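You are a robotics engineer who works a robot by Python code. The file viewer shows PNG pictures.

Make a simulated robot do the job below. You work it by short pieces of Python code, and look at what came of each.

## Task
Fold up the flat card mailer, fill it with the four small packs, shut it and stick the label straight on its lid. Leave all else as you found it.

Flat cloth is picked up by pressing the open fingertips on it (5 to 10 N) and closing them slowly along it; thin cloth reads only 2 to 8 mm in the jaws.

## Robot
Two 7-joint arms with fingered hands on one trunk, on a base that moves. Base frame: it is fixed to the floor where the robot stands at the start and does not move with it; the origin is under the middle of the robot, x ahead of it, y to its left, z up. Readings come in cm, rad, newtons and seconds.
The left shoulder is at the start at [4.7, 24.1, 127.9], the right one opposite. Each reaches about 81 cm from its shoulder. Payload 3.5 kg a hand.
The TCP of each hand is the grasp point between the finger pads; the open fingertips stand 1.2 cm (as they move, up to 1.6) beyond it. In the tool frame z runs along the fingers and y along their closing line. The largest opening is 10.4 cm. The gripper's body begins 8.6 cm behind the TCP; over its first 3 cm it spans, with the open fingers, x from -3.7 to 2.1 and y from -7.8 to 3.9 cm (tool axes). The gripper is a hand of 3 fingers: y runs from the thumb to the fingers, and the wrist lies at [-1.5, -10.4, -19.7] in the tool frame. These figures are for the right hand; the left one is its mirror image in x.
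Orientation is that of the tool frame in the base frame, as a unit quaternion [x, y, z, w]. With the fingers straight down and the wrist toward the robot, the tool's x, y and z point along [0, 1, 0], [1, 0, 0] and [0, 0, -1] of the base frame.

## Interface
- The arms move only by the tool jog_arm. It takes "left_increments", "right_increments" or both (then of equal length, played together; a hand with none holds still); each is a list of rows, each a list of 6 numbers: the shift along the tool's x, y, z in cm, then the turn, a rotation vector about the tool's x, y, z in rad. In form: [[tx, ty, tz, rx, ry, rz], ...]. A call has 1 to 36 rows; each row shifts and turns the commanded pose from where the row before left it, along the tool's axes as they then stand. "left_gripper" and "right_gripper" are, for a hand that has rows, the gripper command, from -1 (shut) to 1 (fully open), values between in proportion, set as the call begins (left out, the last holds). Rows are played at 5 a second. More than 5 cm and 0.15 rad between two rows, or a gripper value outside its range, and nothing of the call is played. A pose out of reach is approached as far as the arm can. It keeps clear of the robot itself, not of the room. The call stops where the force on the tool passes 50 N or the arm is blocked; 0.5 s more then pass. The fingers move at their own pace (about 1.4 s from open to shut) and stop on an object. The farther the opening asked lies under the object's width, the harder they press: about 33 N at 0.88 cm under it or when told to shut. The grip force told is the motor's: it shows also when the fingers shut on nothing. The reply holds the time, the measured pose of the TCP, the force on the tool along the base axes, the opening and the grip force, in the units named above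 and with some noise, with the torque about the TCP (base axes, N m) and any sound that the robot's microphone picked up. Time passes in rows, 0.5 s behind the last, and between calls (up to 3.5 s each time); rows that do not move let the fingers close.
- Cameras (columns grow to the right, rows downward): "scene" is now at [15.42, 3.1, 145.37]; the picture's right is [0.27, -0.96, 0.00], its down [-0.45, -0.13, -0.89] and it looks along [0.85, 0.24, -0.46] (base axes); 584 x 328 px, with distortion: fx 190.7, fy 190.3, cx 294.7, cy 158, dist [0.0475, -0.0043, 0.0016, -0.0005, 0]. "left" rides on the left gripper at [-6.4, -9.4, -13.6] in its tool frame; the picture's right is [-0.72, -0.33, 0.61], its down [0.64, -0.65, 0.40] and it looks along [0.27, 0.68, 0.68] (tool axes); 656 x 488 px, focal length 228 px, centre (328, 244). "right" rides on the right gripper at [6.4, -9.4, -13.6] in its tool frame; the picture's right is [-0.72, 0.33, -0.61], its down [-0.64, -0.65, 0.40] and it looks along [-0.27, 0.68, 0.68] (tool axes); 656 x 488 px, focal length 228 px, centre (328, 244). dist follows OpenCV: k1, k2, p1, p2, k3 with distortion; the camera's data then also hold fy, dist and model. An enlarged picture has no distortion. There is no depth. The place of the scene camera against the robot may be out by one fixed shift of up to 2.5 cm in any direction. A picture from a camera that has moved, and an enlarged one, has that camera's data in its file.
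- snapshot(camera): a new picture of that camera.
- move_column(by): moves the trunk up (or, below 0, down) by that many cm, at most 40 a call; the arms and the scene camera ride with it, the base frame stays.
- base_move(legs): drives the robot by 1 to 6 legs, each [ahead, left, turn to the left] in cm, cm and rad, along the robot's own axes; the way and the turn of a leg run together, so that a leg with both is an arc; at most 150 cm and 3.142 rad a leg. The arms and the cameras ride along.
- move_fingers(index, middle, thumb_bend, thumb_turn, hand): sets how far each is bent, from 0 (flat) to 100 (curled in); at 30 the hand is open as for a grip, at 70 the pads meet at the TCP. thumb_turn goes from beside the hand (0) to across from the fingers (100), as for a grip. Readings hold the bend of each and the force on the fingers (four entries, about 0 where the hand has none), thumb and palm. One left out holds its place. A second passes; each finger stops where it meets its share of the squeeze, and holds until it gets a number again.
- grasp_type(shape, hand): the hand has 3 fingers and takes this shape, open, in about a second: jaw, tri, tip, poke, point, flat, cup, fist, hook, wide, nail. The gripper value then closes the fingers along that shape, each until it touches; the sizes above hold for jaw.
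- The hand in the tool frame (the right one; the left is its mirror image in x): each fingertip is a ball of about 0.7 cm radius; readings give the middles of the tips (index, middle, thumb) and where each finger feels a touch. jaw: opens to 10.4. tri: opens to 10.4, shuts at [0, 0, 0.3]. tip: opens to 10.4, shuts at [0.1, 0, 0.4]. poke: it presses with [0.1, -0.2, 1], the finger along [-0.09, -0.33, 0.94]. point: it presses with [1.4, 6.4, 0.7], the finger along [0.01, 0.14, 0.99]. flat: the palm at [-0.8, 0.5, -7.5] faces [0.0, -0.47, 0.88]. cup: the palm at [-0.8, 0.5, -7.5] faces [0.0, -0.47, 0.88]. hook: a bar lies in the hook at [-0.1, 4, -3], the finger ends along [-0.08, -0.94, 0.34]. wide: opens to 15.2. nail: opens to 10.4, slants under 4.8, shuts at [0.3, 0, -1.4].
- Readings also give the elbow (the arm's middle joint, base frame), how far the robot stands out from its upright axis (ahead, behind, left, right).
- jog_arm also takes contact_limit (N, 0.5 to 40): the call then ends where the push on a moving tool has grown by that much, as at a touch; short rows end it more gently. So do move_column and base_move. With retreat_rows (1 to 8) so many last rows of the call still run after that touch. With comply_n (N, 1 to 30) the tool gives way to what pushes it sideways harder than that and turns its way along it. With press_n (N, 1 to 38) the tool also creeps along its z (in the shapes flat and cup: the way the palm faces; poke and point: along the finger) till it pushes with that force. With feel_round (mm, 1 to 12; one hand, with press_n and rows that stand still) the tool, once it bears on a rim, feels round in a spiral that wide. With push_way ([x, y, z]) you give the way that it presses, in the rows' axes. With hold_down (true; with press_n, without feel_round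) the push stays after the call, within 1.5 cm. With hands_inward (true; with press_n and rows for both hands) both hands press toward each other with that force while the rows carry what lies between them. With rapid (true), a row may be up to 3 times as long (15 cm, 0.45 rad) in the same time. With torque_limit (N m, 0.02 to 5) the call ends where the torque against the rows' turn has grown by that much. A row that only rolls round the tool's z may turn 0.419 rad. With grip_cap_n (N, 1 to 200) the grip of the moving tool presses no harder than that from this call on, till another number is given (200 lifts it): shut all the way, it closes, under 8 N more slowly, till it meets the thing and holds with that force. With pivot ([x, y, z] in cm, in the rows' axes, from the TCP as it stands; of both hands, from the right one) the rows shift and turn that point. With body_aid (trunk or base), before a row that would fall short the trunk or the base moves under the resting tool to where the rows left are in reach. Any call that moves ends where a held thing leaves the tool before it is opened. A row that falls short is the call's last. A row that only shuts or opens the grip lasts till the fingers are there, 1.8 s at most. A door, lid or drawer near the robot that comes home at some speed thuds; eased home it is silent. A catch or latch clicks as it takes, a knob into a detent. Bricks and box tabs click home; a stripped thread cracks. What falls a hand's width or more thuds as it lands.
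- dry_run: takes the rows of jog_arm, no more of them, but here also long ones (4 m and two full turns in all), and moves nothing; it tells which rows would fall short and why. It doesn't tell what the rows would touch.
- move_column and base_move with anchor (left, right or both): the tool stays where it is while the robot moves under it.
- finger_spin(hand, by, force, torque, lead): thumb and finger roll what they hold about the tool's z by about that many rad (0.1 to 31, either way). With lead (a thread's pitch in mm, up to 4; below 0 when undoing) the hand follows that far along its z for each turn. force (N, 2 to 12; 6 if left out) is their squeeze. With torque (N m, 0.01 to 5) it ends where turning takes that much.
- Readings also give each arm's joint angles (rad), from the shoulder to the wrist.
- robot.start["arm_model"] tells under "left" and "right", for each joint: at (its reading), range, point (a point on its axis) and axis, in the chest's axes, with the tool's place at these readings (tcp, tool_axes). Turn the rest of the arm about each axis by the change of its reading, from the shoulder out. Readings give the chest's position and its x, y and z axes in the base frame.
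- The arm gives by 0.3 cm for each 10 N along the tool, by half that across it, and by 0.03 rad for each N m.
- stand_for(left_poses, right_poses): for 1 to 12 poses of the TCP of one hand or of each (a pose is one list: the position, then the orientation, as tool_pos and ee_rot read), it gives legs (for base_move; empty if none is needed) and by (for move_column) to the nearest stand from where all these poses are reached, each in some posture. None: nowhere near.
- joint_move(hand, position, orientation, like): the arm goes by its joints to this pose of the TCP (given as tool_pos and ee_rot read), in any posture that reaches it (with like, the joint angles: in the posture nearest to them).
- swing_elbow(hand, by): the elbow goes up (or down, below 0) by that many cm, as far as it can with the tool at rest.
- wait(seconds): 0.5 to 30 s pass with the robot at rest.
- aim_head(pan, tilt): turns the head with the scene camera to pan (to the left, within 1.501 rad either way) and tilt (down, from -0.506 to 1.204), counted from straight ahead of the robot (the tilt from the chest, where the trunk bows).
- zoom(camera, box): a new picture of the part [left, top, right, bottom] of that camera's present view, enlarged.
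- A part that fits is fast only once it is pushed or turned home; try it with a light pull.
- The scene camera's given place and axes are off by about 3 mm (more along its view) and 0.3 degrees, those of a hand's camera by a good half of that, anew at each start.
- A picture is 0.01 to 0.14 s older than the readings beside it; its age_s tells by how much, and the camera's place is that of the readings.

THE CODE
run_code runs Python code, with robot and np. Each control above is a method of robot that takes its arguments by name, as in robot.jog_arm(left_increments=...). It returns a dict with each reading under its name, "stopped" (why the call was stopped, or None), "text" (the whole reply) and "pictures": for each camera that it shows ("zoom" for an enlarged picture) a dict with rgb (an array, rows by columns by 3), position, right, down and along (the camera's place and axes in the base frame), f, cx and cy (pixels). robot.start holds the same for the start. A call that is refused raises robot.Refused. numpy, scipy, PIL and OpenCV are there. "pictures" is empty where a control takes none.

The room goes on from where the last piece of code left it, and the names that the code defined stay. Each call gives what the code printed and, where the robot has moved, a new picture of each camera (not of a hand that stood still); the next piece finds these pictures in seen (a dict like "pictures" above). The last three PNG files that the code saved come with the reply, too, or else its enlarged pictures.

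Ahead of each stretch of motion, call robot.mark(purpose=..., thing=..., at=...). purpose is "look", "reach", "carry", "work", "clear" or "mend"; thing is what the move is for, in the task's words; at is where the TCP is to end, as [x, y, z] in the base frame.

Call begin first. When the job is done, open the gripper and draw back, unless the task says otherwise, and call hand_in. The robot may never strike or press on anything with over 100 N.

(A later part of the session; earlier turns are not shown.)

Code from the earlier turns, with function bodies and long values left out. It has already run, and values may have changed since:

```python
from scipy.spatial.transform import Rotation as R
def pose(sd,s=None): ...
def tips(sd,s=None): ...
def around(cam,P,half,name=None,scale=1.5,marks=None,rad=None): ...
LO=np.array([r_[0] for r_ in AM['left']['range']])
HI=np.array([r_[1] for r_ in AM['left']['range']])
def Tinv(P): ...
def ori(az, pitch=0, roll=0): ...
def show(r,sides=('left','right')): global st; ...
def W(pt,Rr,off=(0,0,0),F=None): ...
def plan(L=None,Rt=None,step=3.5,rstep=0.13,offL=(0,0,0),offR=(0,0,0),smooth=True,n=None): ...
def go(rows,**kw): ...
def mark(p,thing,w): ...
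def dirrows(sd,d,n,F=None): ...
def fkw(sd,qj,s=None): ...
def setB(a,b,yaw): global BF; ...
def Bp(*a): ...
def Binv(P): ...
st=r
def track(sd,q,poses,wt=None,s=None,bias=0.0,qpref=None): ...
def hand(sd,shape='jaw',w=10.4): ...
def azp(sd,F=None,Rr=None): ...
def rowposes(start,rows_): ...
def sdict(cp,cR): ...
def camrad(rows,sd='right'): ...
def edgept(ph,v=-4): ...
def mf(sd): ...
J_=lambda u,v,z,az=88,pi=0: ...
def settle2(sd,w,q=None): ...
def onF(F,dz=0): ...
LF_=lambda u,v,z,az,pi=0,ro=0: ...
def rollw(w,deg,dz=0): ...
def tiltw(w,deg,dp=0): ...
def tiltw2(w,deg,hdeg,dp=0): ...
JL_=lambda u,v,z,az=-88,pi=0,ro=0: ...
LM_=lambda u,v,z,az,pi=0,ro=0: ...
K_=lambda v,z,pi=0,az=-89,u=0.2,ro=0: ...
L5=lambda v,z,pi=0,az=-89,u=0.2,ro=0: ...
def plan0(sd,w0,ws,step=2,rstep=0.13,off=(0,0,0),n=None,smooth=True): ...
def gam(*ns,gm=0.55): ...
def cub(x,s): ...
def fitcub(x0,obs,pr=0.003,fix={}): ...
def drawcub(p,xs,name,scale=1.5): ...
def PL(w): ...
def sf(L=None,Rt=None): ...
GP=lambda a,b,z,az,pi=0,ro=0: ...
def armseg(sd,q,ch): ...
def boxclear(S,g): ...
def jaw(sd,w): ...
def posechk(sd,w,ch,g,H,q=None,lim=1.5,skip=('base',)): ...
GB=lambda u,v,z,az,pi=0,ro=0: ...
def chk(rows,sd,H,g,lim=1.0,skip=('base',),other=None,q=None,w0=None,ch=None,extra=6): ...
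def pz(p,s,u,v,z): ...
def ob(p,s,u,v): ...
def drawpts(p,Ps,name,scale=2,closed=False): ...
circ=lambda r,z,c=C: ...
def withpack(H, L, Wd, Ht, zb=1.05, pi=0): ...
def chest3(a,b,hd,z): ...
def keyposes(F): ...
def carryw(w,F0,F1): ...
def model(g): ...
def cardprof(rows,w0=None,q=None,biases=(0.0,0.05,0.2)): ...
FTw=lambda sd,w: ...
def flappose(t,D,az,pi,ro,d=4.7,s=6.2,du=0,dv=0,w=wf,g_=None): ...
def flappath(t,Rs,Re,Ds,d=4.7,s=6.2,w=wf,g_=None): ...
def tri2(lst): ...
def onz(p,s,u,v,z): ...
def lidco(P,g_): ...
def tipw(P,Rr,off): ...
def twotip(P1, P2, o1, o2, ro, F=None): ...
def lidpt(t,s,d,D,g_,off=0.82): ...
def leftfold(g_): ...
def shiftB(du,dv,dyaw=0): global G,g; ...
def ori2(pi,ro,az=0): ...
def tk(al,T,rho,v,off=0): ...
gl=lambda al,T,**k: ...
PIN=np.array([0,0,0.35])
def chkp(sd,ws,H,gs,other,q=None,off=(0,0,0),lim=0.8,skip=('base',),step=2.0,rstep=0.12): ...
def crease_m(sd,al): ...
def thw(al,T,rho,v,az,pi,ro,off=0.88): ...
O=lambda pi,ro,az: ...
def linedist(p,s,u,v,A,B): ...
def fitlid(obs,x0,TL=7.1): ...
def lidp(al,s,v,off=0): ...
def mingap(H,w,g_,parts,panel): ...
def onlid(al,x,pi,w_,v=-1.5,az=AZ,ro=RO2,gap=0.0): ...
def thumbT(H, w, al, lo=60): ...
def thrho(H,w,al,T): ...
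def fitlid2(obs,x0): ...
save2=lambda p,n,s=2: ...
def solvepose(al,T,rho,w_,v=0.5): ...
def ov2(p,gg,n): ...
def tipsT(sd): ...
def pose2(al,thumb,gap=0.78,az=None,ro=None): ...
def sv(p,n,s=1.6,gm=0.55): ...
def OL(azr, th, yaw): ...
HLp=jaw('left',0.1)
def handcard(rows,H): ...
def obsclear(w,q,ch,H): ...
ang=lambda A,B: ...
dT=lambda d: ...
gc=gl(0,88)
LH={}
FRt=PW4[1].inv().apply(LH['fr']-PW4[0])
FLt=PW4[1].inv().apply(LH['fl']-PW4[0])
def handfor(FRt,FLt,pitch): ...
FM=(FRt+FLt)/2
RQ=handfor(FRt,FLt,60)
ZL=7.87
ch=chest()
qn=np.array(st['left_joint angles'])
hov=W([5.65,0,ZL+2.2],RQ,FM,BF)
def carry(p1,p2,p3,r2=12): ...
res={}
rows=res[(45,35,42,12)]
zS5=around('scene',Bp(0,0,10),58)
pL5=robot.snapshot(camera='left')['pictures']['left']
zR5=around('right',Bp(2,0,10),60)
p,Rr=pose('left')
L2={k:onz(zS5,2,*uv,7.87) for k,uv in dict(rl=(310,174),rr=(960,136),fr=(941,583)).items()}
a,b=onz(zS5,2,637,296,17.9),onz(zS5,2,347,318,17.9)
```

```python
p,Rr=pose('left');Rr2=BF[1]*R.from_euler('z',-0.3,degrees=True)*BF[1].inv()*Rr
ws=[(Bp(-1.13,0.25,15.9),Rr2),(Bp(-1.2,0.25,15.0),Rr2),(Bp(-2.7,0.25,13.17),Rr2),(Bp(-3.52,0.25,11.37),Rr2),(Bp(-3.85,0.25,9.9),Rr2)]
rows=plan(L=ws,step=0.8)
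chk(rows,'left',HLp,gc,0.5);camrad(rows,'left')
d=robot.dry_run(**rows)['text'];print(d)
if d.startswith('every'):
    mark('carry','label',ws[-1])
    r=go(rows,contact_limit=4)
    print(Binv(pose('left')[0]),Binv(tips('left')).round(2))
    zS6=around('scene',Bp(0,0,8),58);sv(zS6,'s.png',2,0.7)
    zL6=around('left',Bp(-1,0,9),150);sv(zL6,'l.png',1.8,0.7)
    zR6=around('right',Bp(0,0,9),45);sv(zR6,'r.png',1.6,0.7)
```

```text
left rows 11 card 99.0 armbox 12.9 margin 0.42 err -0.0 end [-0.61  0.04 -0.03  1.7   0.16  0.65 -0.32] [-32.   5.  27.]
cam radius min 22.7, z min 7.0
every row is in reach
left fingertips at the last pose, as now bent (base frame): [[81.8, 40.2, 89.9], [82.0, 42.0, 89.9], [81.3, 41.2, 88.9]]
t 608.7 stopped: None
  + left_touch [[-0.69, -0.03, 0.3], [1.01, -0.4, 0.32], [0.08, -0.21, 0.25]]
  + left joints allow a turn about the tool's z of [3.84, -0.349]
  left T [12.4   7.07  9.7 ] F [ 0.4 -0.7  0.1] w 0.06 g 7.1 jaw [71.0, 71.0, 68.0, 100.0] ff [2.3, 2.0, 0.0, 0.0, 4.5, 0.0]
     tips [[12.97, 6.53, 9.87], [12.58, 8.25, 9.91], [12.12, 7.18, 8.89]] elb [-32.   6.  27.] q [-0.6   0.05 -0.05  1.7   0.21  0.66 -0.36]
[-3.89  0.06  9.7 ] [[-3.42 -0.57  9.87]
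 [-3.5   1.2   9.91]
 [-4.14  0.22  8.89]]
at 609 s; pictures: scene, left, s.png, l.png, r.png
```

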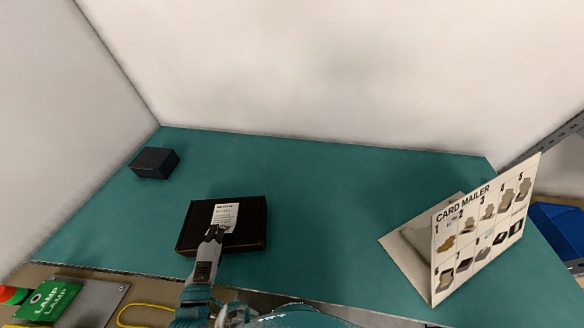

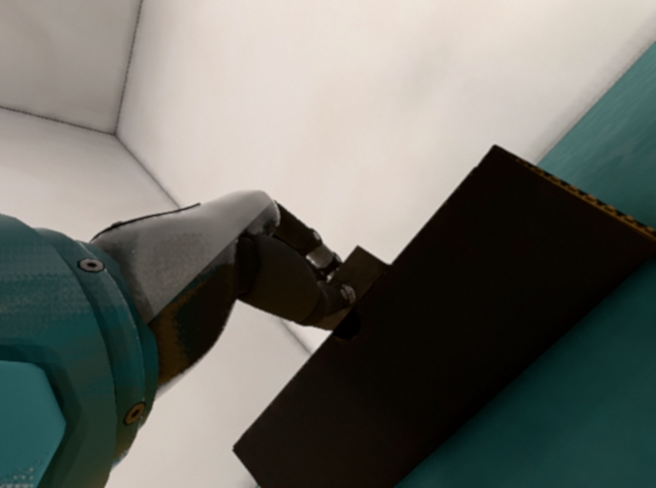

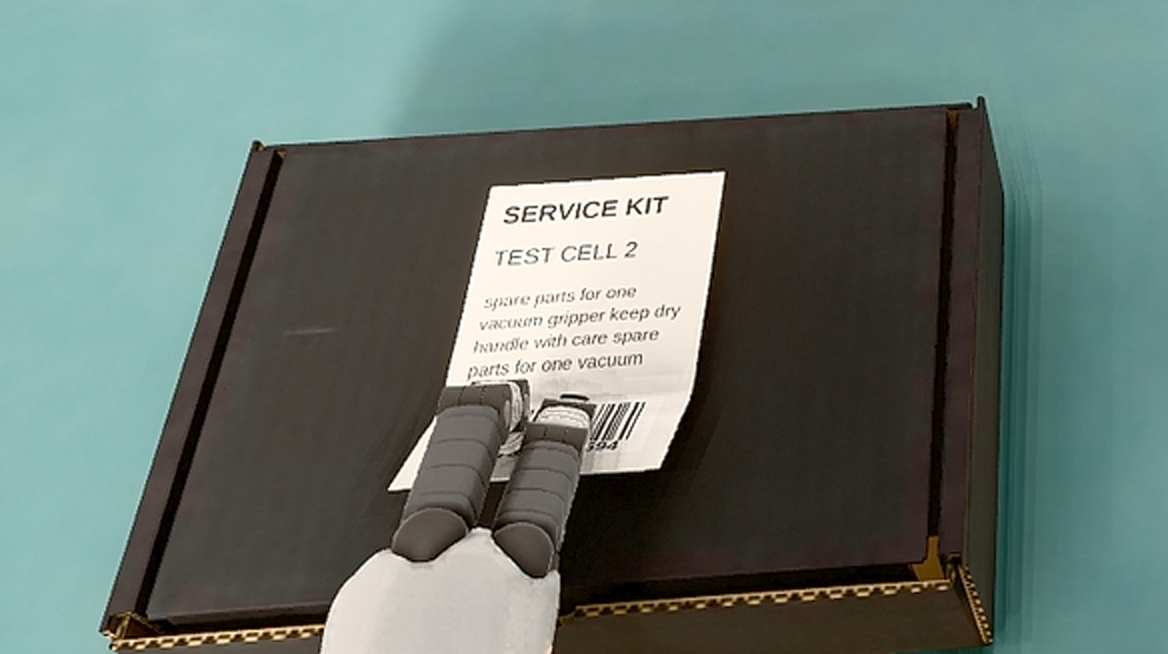

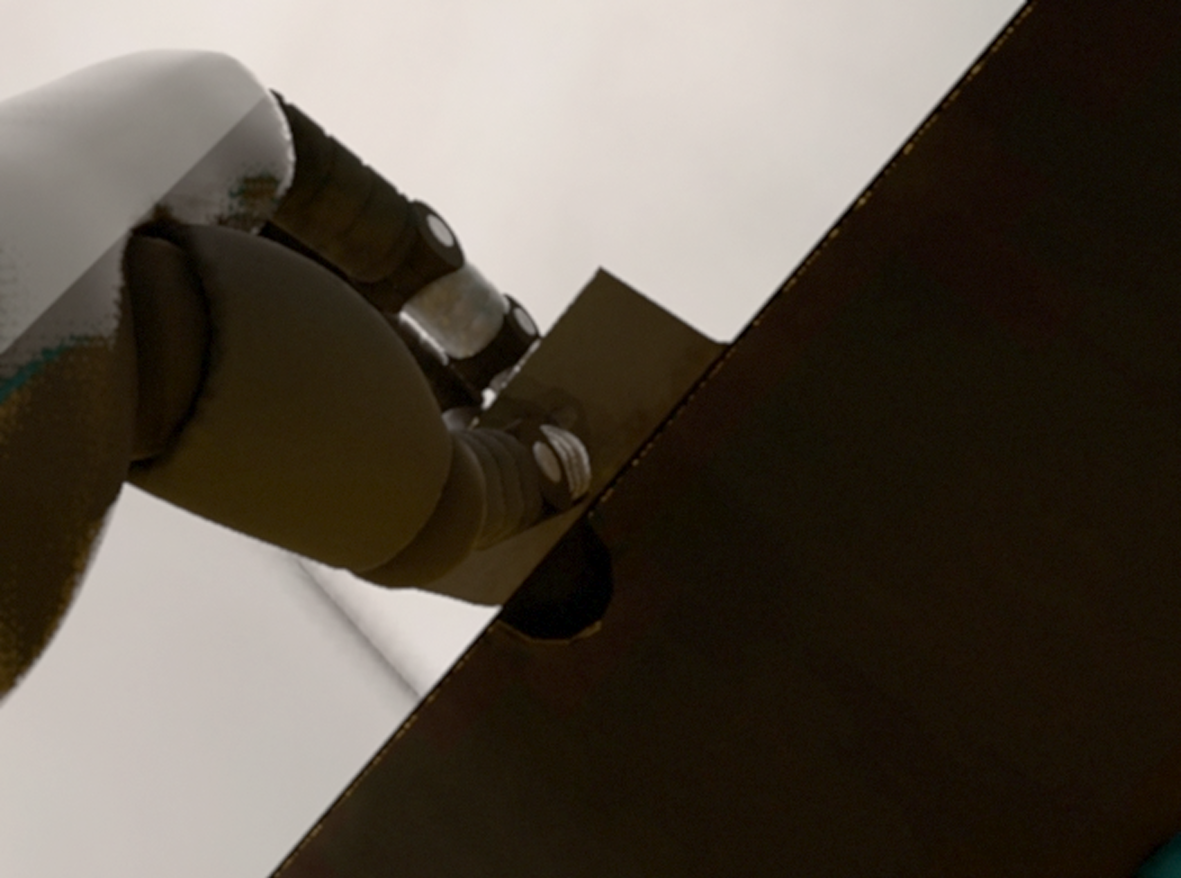

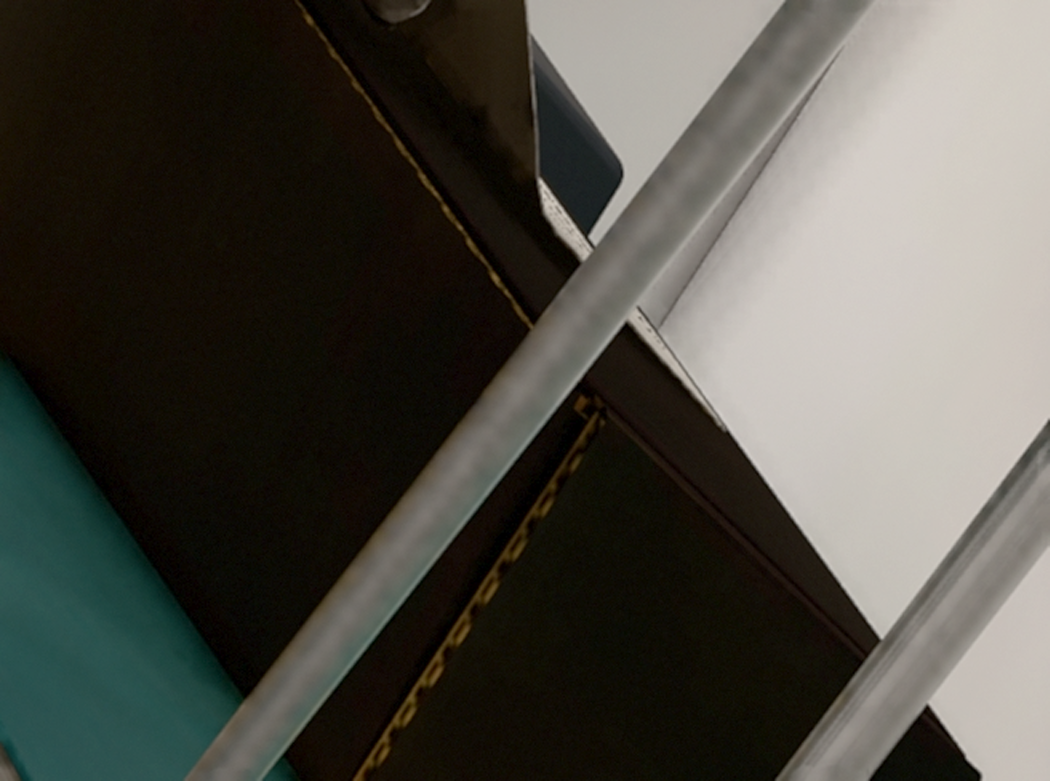

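```python
def report(p,lid,lab,zl=7.87,zb=7.92):
    A={k:onz(p,2,*uv,zl) for k,uv in lid.items()};B={k:onz(p,2,*uv,zb) for k,uv in lab.items()}
    print('lid',{k:v.round(2)[:2].tolist() for k,v in A.items()},'centre',np.mean(list(A.values()),0).round(2),'angles',np.round([ang(A['rr'],A['rl'])-90,ang(A['fr'],A['fl'])-90,ang(A['fr'],A['rr']),ang(A['fl'],A['rl'])],1))
    print('label',{k:v.round(2)[:2].tolist() for k,v in B.items()},'far edge angle %.1f'%(ang(B['rr'],B['rl'])-90),'right edge %.1f'%ang(B['fr'],B['rr']),'left edge %.1f'%ang(B['fl'],B['rl']),'centre',np.mean(list(B.values()),0).round(2))
report(zS6,dict(rl=(286,146),rr=(947,108),fr=(927,559),fl=(146,611)),dict(rl=(491,187),rr=(725,171),fr=(701,335),fl=(454,352)))
```

```text
lid {'rl': [7.58, 11.2], 'rr': [7.52, -11.1], 'fr': [-7.5, -11.22], 'fl': [-7.42, 11.13]} centre [0.04 0.   7.87] angles [-0.2 -0.2  0.5  0.2]
label {'rl': [5.52, 3.93], 'rr': [5.59, -3.78], 'fr': [-0.16, -3.73], 'fl': [-0.19, 3.93]} far edge angle 0.5 right edge -0.5 left edge -0.0 centre [2.69 0.09 7.92]
at 609 s; pictures: none, as the robot has not moved
```

```python
mark('clear','label',(Bp(-7.0,0.06,9.8),pose('left')[1]))
r=robot.move_fingers(index=52,middle=52,hand='left');show(r,['left'])
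print(Binv(tips('left')).round(2))
r=go({'left_increments':dirrows('left',[-0.7,0,0.05],2,BF)})
zS7=around('scene',Bp(0,0,8),58);sv(zS7,'s.png',2,0.7)
zL7=around('left',Bp(-1,0,9),150);sv(zL7,'l.png',1.8,0.7)
zR7=around('right',Bp(-1,0,9),45);sv(zR7,'r.png',1.6,0.7)
```

```text
t 609.9 stopped: None
  + left_mean force [-0.19, -0.22, -0.18]
  + left_touch [None, None, [0.15, -0.13, 0.29]]
  + right_mean force [0.05, 0.0, -0.17]
  left T [12.4   7.06  9.7 ] F [0.1 0.  0. ] w 0.49 g 0.7 fingers [68.0, 67.0, 68.0, 100.0] ff [0.0, 0.0, 0.1, 0.0, 0.9, 0.0]
     tips [[13.37, 6.52, 10.39], [13.1, 8.08, 10.62], [12.13, 7.17, 8.89]] elb [-32.   6.  27.] q [-0.6   0.05 -0.05  1.7   0.21  0.66 -0.36]
[[-3.03 -0.65 10.39]
 [-3.02  0.94 10.62]
 [-4.14  0.21  8.89]]
t 610.9 stopped: None
  + left_touch [None, None, [0.23, -0.22, 0.12]]
  + left joints allow a turn about the tool's z of [3.84, -0.349]
  left T [11.71  7.07  9.74] F [ 0.7 -0.2 -0.4] w 1.27 g 0.4 fingers [62.0, 56.0, 67.0, 100.0] ff [0.0, 0.0, 0.0, 0.0, 0.8, 0.1]
     tips [[12.96, 6.5, 11.01], [13.33, 8.14, 11.72], [11.43, 7.18, 8.93]] elb [-33.   5.  28.] q [-0.62  0.05 -0.05  1.7   0.2   0.67 -0.36]
at 611 s; pictures: scene, left, s.png, l.png, r.png
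```

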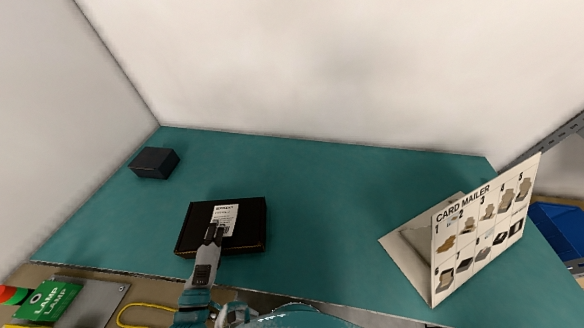

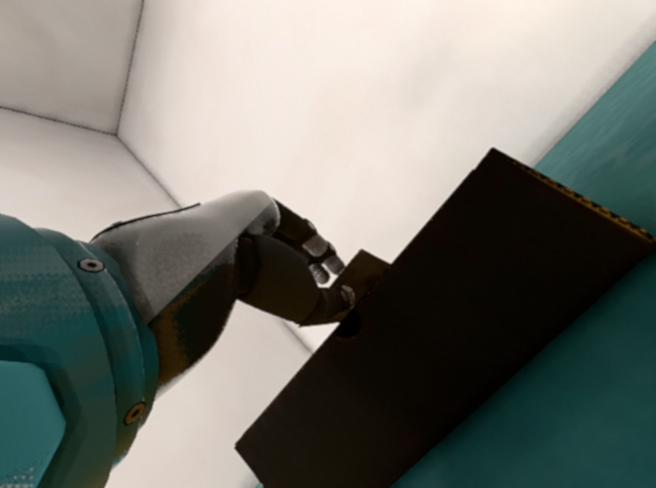

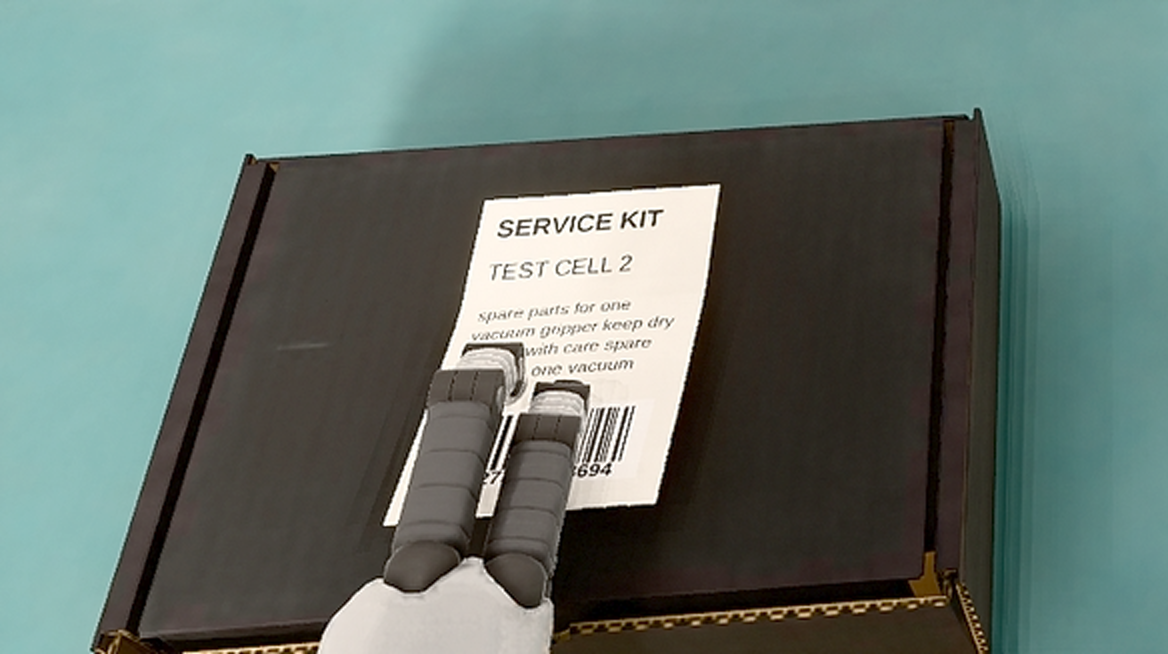

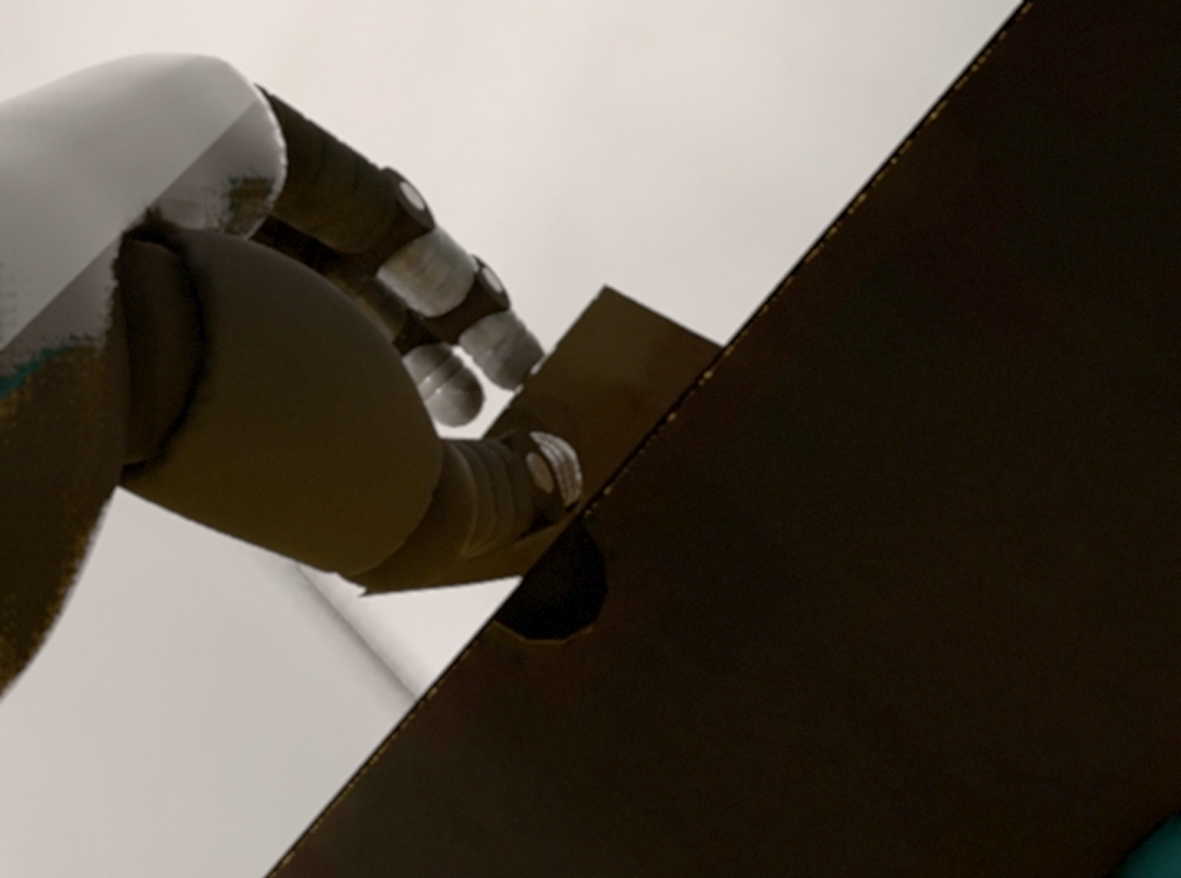

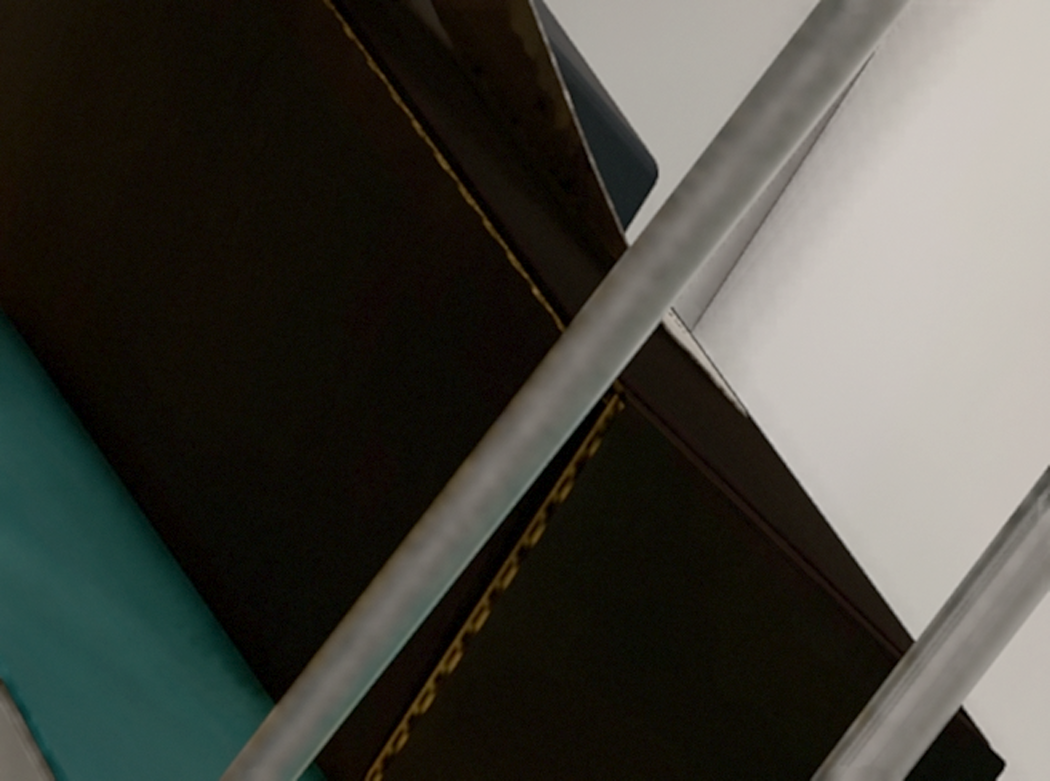

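```python
report(zS7,dict(rl=(279,161),rr=(943,119),fr=(923,574),fl=(139,626)),dict(rl=(484,200),rr=(720,183),fr=(707,280),fl=(465,298)))
A={k:onz(zS7,2,*uv,7.87) for k,uv in dict(rl=(279,161),rr=(943,119),fr=(923,574),fl=(139,626)).items()}
c=np.mean(list(A.values()),0);shiftB(c[0]-0.04,c[1],0.1)
THc=tipsT('left')[2];print('thumb',THc.round(2),Binv(tips('left'))[2].round(2))
T0=Binv(tips('left'))[2]
F52=np.array([[-0.6,3.07,0.35],[1.1,3.07,0.41]])
def thp(du,z,az,pi,ro): return W([T0[0]+du,T0[1],z],ori(az,pi,ro),THc,BF)
ws=[thp(-0.3,9.0,-6,40,7),thp(-0.6,9.1,-11,18,2),thp(-0.85,9.15,-15,0,-2)]
for w in ws: print(Binv(w[0]+w[1].apply(F52)).round(2).tolist())
rows=plan(L=ws,offL=THc,step=1.0,rstep=0.09)
chk(rows,'left',jaw('left',2.0),gl(0,88),-0.3);print(robot.dry_run(**rows)['text'])
```

```text
lid {'rl': [7.02, 11.27], 'rr': [7.1, -10.98], 'fr': [-7.91, -11.13], 'fl': [-7.82, 11.2]} centre [-0.41  0.09  7.87] angles [ 0.2 -0.2  0.6  0.3]
label {'rl': [5.05, 4.06], 'rr': [5.15, -3.67], 'fr': [1.7, -3.69], 'fl': [1.6, 3.96]} far edge angle 0.7 right edge 0.2 left edge 1.6 centre [3.38 0.17 7.92]
thumb [-0.01 -0.84  0.19] [-4.37  0.26  8.93]
[[-1.68, -0.94, 11.3], [-1.46, 0.74, 11.46]]
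[[-1.39, -1.08, 10.13], [-1.05, 0.59, 10.14]]
[[-1.6, -1.33, 9.01], [-1.16, 0.31, 8.89]]
left rows 12 card 99.0 armbox 14.2 margin 0.25 err -0.0 end [-0.33  0.66 -0.25  2.25  0.21 -1.05  0.5 ] [-24.  23.  29.]
   0 [11.7  7.1  9.7] [('thumb', 'lid', -0.3)]
every row is in reach
left fingertips at the last pose, as now bent (base frame): [[81.9, 39.9, 89.1], [83.1, 41.2, 88.7], [79.7, 41.4, 89.2]]
at 611 s; pictures: scene
```

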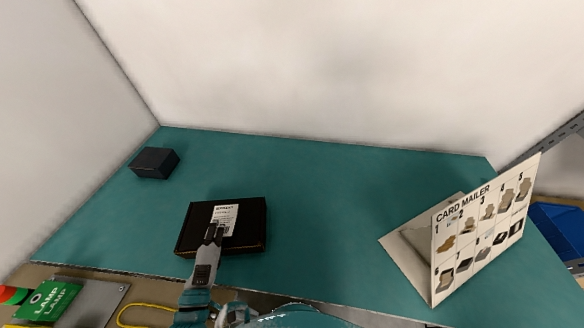

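```python
import inspect
print(THc)
print(rows.keys(), len(rows['left_increments']))
print(np.round(rows['left_increments'],3))
print(robot.dry_run(**rows)['text'])
```

```text
[-0.01 -0.84  0.19]
dict_keys(['left_increments']) 12
[[ 0.01 -0.01 -0.    0.09 -0.02 -0.  ]
 [ 0.01 -0.02 -0.    0.09 -0.02 -0.  ]
 [ 0.   -0.02  0.    0.09 -0.02 -0.  ]
 [ 0.   -0.03  0.01  0.09 -0.02 -0.  ]
 [-0.01 -0.03  0.01  0.09 -0.03  0.01]
 [-0.01 -0.03  0.01  0.09 -0.03  0.01]
 [-0.01 -0.03  0.02  0.09 -0.03  0.01]
 [-0.01 -0.04  0.03  0.09 -0.03  0.01]
 [-0.02 -0.04  0.03  0.09 -0.02  0.01]
 [-0.02 -0.05  0.04  0.09 -0.02  0.02]
 [-0.03 -0.05  0.05  0.09 -0.02  0.02]
 [-0.03 -0.05  0.06  0.09 -0.02  0.02]]
every row is in reach
left fingertips at the last pose, as now bent (base frame): [[81.9, 39.9, 89.1], [83.1, 41.2, 88.7], [79.7, 41.4, 89.2]]
at 611 s; pictures: scene
```

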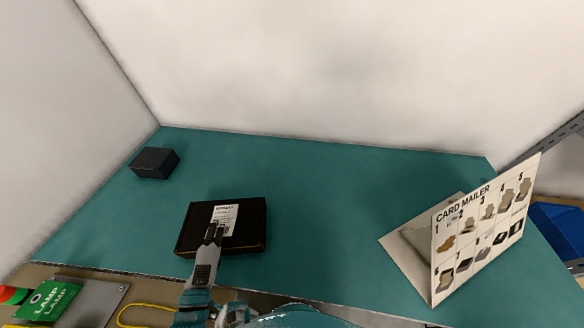

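```python
zs=around('scene',Bp(-1,0,8),45,'a.png',1.5)
zr=around('right',Bp(-1,0,8),70)
sv(zr,'b.png',1.5,0.6)
p=robot.snapshot(camera='left')['pictures']['left']; sv(p,'c.png',1.5,0.7)
print([Binv(t).round(2) for t in tips('left')])
print(azp('left'))
print({k:v for k,v in st.items() if k.startswith('left')})
```

```text
[array([-2.98, -0.68, 11.01]), array([-2.33,  0.87, 11.72]), array([-4.37,  0.26,  8.93])]
(np.float64(-2.6), np.float64(59.9), np.float64(10.9))
{'left_tool_pos': [80.7, 41.13, 89.74], 'left_ee_rot': [0.7, 0.506, 0.377, 0.334], 'left_wrist_force': [0.6, -0.4, -0.4], 'left_torque': [0.03, -0.02, -0.03], 'left_gripper_width': 1.27, 'left_grasp_force': 0.4, 'left_shape': 'fingers', 'left_bend': [62.0, 56.0, 67.0, 100.0], 'left_finger forces': [0.0, 0.0, 0.0, 0.0, 0.8, 0.1], 'left_fingertips': [[-0.47, 1.78, 0.32], [1.21, 2.42, 0.62], [-0.01, -0.84, 0.19]], 'left_touch': [None, None, [0.23, -0.22, 0.12]], 'left_joint angles': [-0.621, 0.051, -0.052, 1.7, 0.204, 0.67, -0.361], 'left_elbow': [38.12, 54.61, 108.0], "left joints allow a turn about the tool's z of": [3.84, -0.349]}
at 611 s; pictures: a.png, b.png, c.png
```

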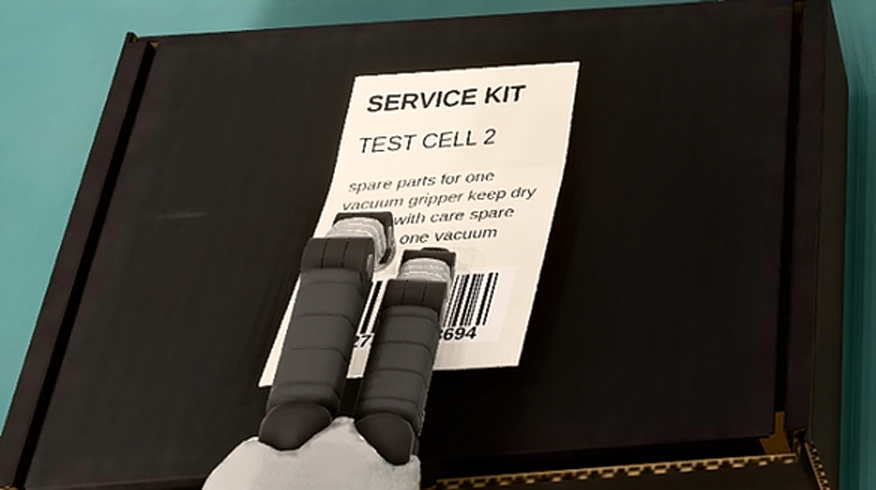

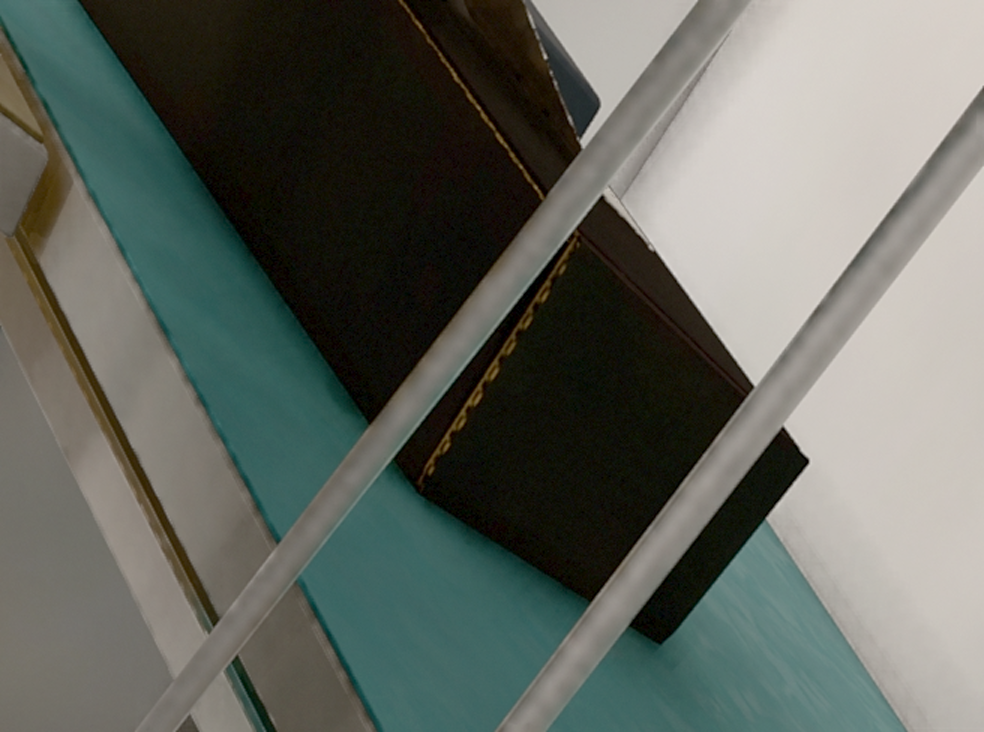

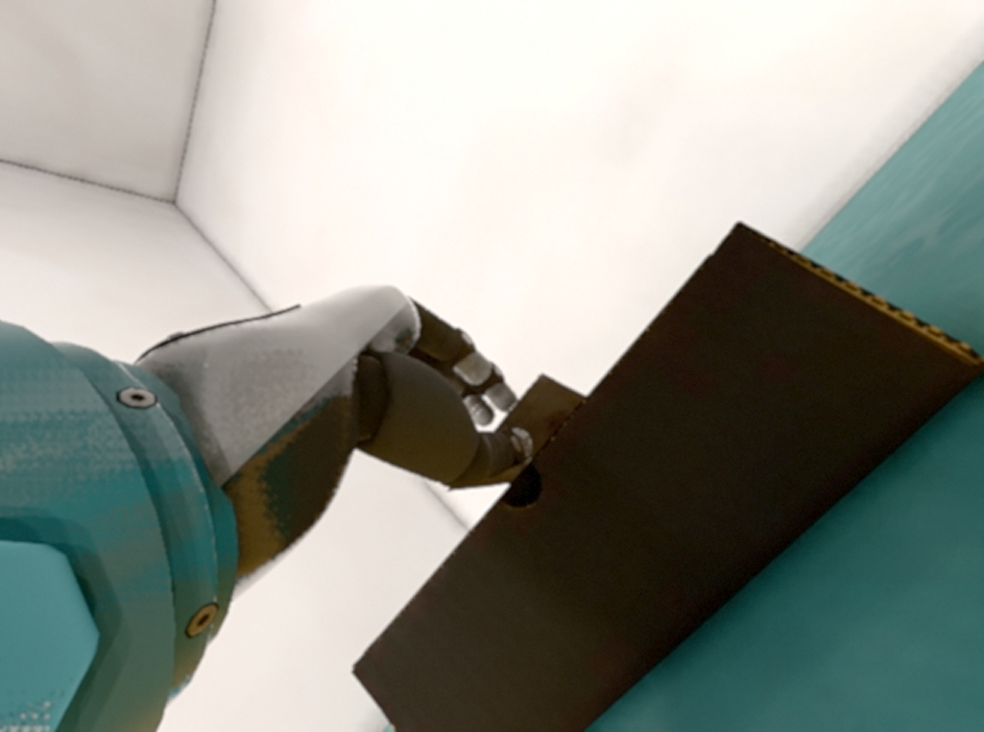

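```python
mark('work','label',ws[-1])
r=go(rows,contact_limit=5)
print([Binv(t).round(2) for t in tips('left')],azp('left'),st['left_bend'],st['left_finger forces'],st['left_touch'])
zs=around('scene',Bp(-1,0,8),45,'a.png',1.5)
zl=around('left',Bp(-3,0,9),110); sv(zl,'c.png',1.5,0.7)
zr=around('right',Bp(-2,0,9),50); sv(zr,'b.png',1.5,0.6)
```

```text
t 613.8 stopped: None
  + left_touch [None, None, [0.14, -0.79, -1.32]]
  + left joints allow a turn about the tool's z of [4.712, -0.349]
  left T [11.46  6.93  9.27] F [-0.1  1.2 -0.4] w 2.16 g 0.3 fingers [54.0, 53.0, 68.0, 100.0] ff [0.1, 0.2, 0.0, 0.0, 0.4, 0.0]
     tips [[14.16, 6.07, 8.88], [14.38, 7.92, 8.62], [10.62, 6.99, 9.08]] elb [-26.  12.  26.] q [-0.38  0.26  0.    2.25  0.26 -1.15  0.03]
[array([-1.88, -1.32,  8.88]), array([-1.34,  0.47,  8.62]), array([-5.2 ,  0.22,  9.08])] (np.float64(-15.3), np.float64(-0.1), np.float64(-2.0)) [54.0, 53.0, 68.0, 100.0] [0.1, 0.2, 0.0, 0.0, 0.4, 0.0] [None, None, [0.14, -0.79, -1.32]]
at 614 s; pictures: scene, left, a.png, c.png, b.png
```

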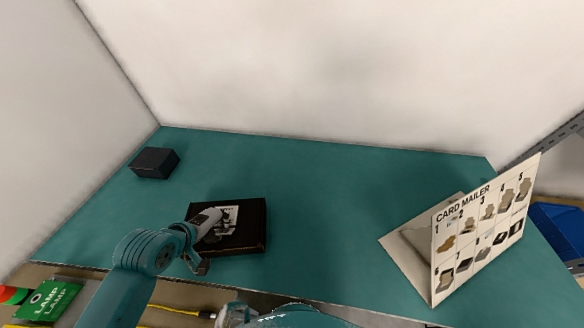

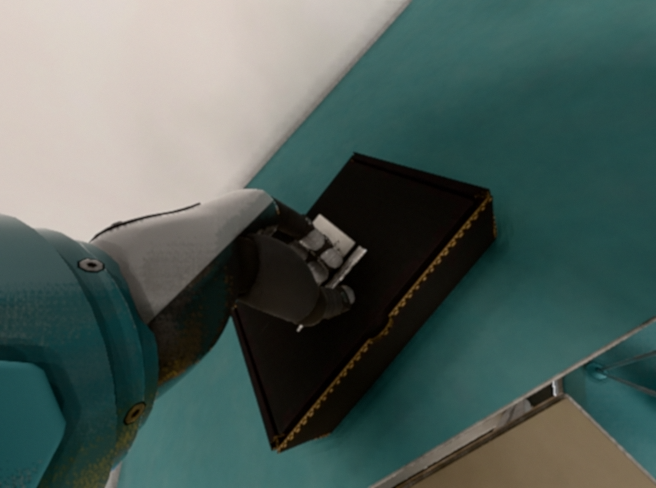

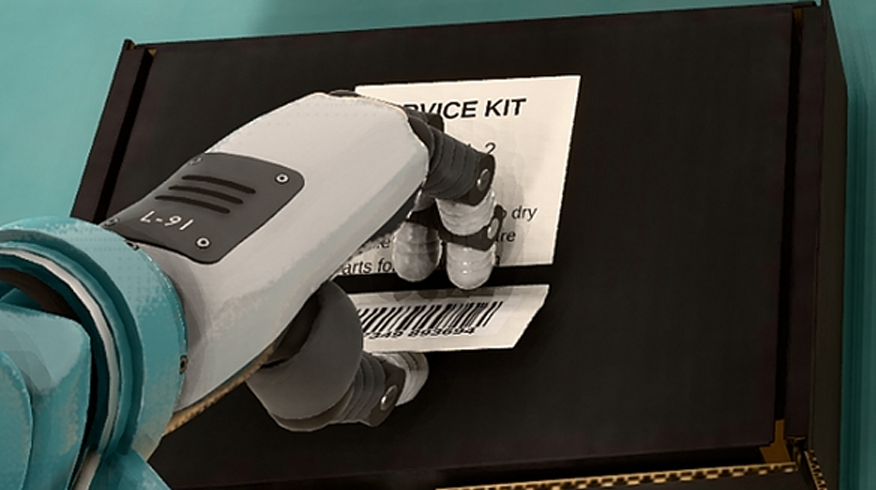

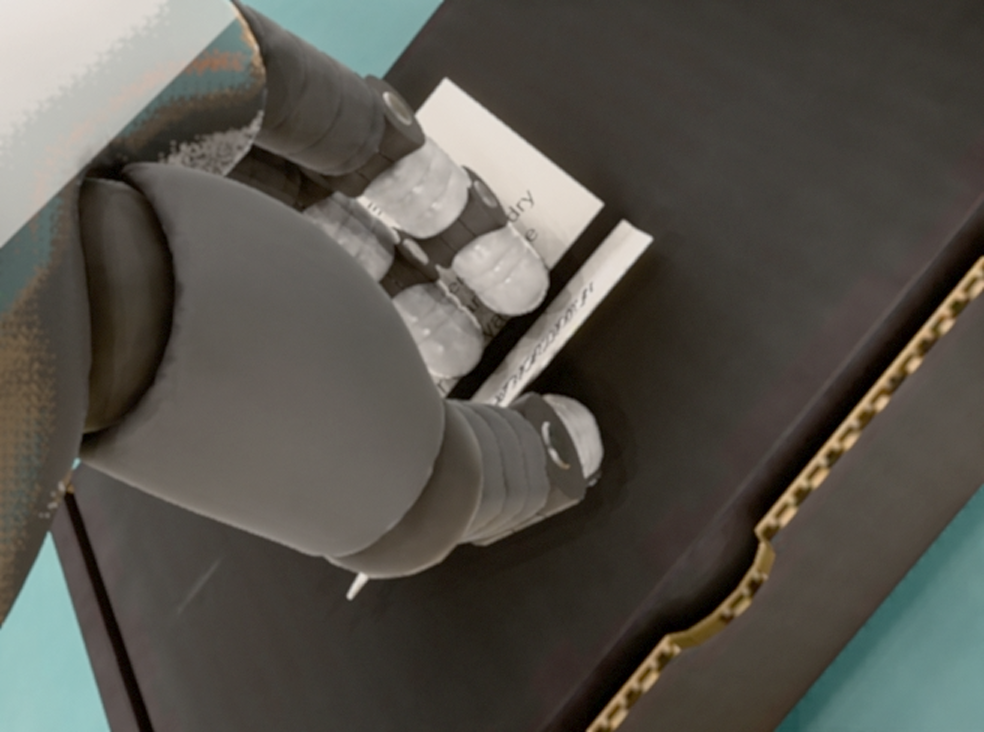

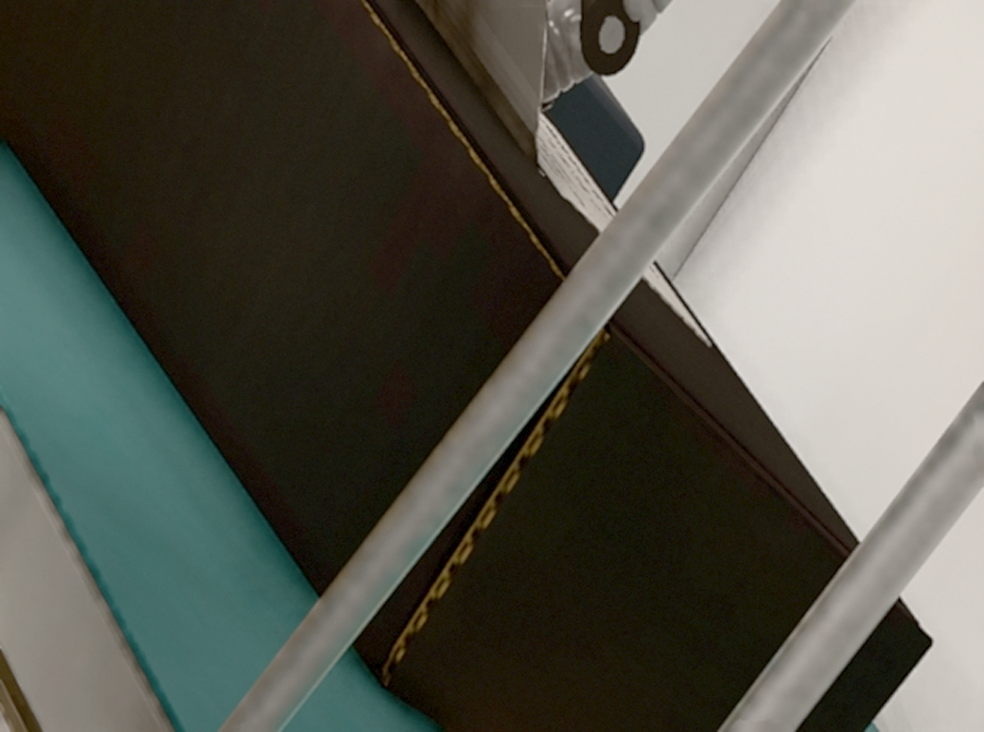

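```python
zs2=around('scene',Bp(-2.3,-2,8),20,'a.png',1.5)
zl=around('left',Bp(-2,-2.5,8.3),55); sv(zl,'c.png',1.5,0.7)
zr=around('right',Bp(-2,-1,9),35); sv(zr,'b.png',1.5,0.6)
for k,uv in dict(rl=(357,88),rr=(580,75),g1=(553,264),g2=(550,284)).items(): print(k,onz(zs,1.5,*uv,7.9).round(2))
for k,uv in dict(rl=(153,52),rr=(796,9),fr=(776,420)).items(): print('lid',k,onz(zs,1.5,*uv,7.87).round(2))
```

```text
rl [5.05 3.79 7.9 ]
rr [ 5.01 -3.86  7.9 ]
g1 [-1.72 -3.81  7.9 ]
g2 [-2.37 -3.8   7.9 ]
lid rl [ 6.97 11.24  7.87]
lid rr [  7.1  -11.24   7.87]
lid fr [ -7.12 -11.28   7.87]
at 614 s; pictures: a.png, c.png, b.png
```

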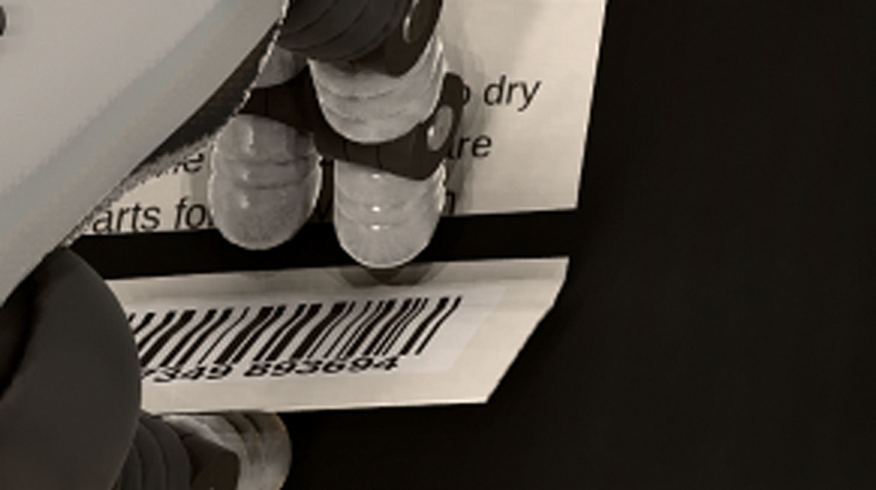

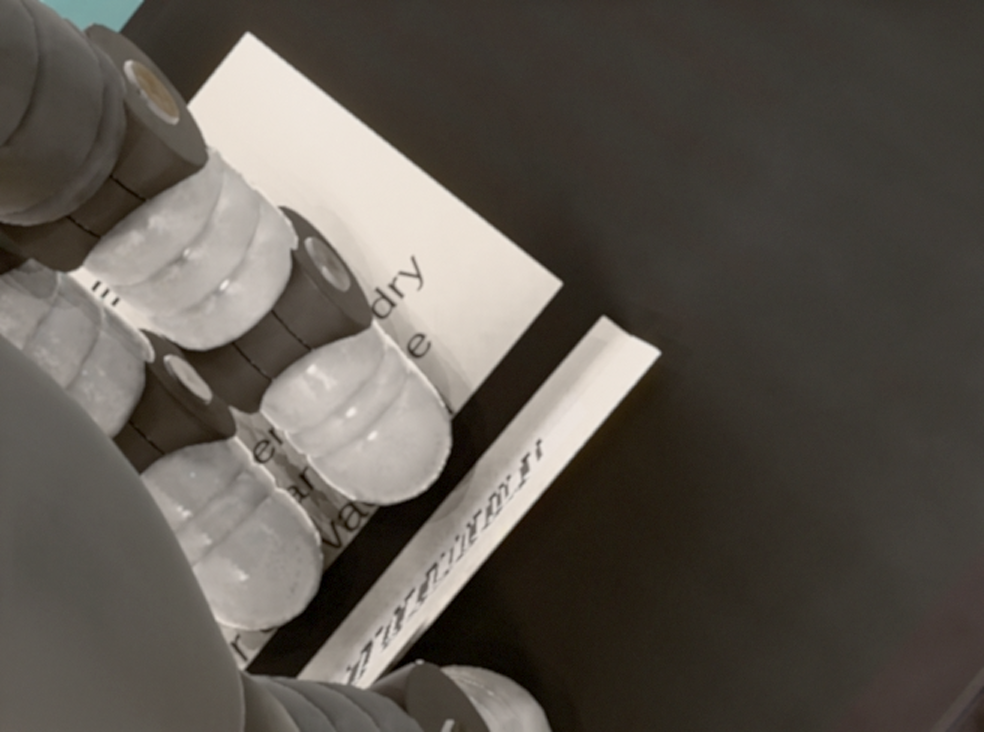

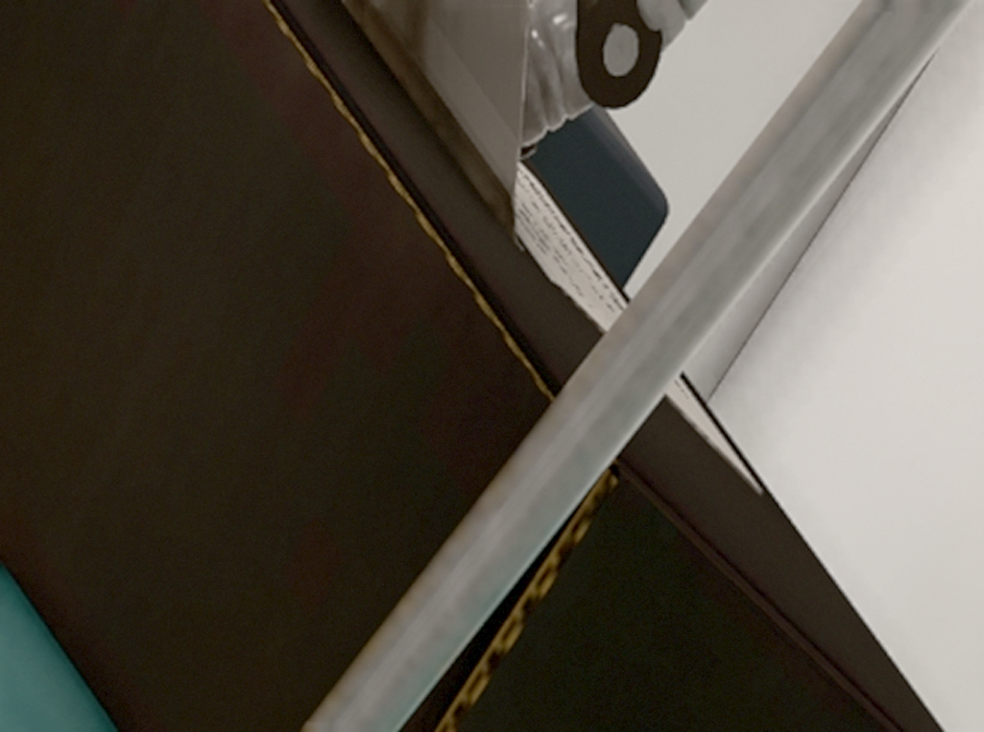

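```python
ft=np.array(st['left_fingertips']);FM=(ft[0]+ft[1])/2
t=[Binv(x) for x in tips('left')];m=(t[0]+t[1])/2
for ro in (-2,2,4,6):
    w=W([m[0],m[1],8.7],ori(-15,-6,ro),FM,BF)
    print(ro,[Binv(w[0]+w[1].apply(x)).round(2) for x in ft])
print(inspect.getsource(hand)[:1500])
```

```text
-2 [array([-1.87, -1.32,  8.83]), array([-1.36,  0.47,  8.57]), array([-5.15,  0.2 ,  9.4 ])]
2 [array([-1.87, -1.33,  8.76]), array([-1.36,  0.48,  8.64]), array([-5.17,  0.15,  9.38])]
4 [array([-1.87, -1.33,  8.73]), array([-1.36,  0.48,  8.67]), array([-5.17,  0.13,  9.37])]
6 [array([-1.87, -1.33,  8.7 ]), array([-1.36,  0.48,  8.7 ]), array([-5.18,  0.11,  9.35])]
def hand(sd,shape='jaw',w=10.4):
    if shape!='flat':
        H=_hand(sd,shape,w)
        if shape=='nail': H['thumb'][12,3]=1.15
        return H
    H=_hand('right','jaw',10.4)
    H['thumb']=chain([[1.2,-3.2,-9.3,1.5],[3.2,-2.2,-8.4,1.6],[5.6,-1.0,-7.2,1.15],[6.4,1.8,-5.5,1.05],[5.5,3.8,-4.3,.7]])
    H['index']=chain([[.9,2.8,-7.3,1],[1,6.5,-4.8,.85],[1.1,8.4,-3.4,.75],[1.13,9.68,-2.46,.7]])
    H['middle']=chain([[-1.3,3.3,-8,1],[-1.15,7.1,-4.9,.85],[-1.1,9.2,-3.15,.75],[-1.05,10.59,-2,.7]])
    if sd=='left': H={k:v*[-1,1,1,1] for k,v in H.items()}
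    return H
at 614 s; pictures: none, as the robot has not moved
```

```python
w=W([m[0],m[1],8.72],ori(-15,-6,3),FM,BF)
rows=plan(L=[w],offL=FM,step=1.0,rstep=0.05)
print(len(rows['left_increments']),robot.dry_run(**rows)['text'][:60])
rows['left_increments']+= [[0]*6]*4
mark('work','label',w)
pw=[float(x) for x in w[1].inv().apply([0,0,-1])]
r=go(rows,press_n=5,push_way=pw)
print([Binv(t).round(2) for t in tips('left')],azp('left'),st['left_bend'],st['left_finger forces'],st['left_touch'])
zs=around('scene',Bp(-1,0,8),45,'a.png',1.5)
zl=around('left',Bp(-3,0,9),110); sv(zl,'c.png',1.5,0.7)
```

```text
3 every row is in reach
left fingertips at the last pose, as n
t 615.7 stopped: None
  + left_mean force [0.82, -0.1, 4.09]
  + left_touch [None, [0.97, 2.61, 1.41], None]
  + right_mean force [0.33, 0.08, -0.13]
  + left joints allow a turn about the tool's z of [4.189, -0.524]
  left T [11.58  6.69  9.24] F [-0.5 -2.1  3.8] w 2.16 g 2.2 fingers [54.0, 54.0, 68.0, 100.0] ff [0.1, 4.0, 0.0, 0.0, 0.0, 0.1]
     tips [[14.24, 5.9, 8.53], [14.26, 7.83, 8.42], [10.72, 6.75, 9.13]] elb [-24.  11.  24.] q [-0.29  0.23 -0.07  2.24  0.12 -1.33  0.06]
[array([-1.84, -1.49,  8.53]), array([-1.47,  0.4 ,  8.42]), array([-5.14, -0.03,  9.13])] (np.float64(-14.8), np.float64(-5.7), np.float64(3.0)) [54.0, 54.0, 68.0, 100.0] [0.1, 4.0, 0.0, 0.0, 0.0, 0.1] [None, [0.97, 2.61, 1.41], None]
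at 616 s; pictures: scene, left, a.png, c.png
```

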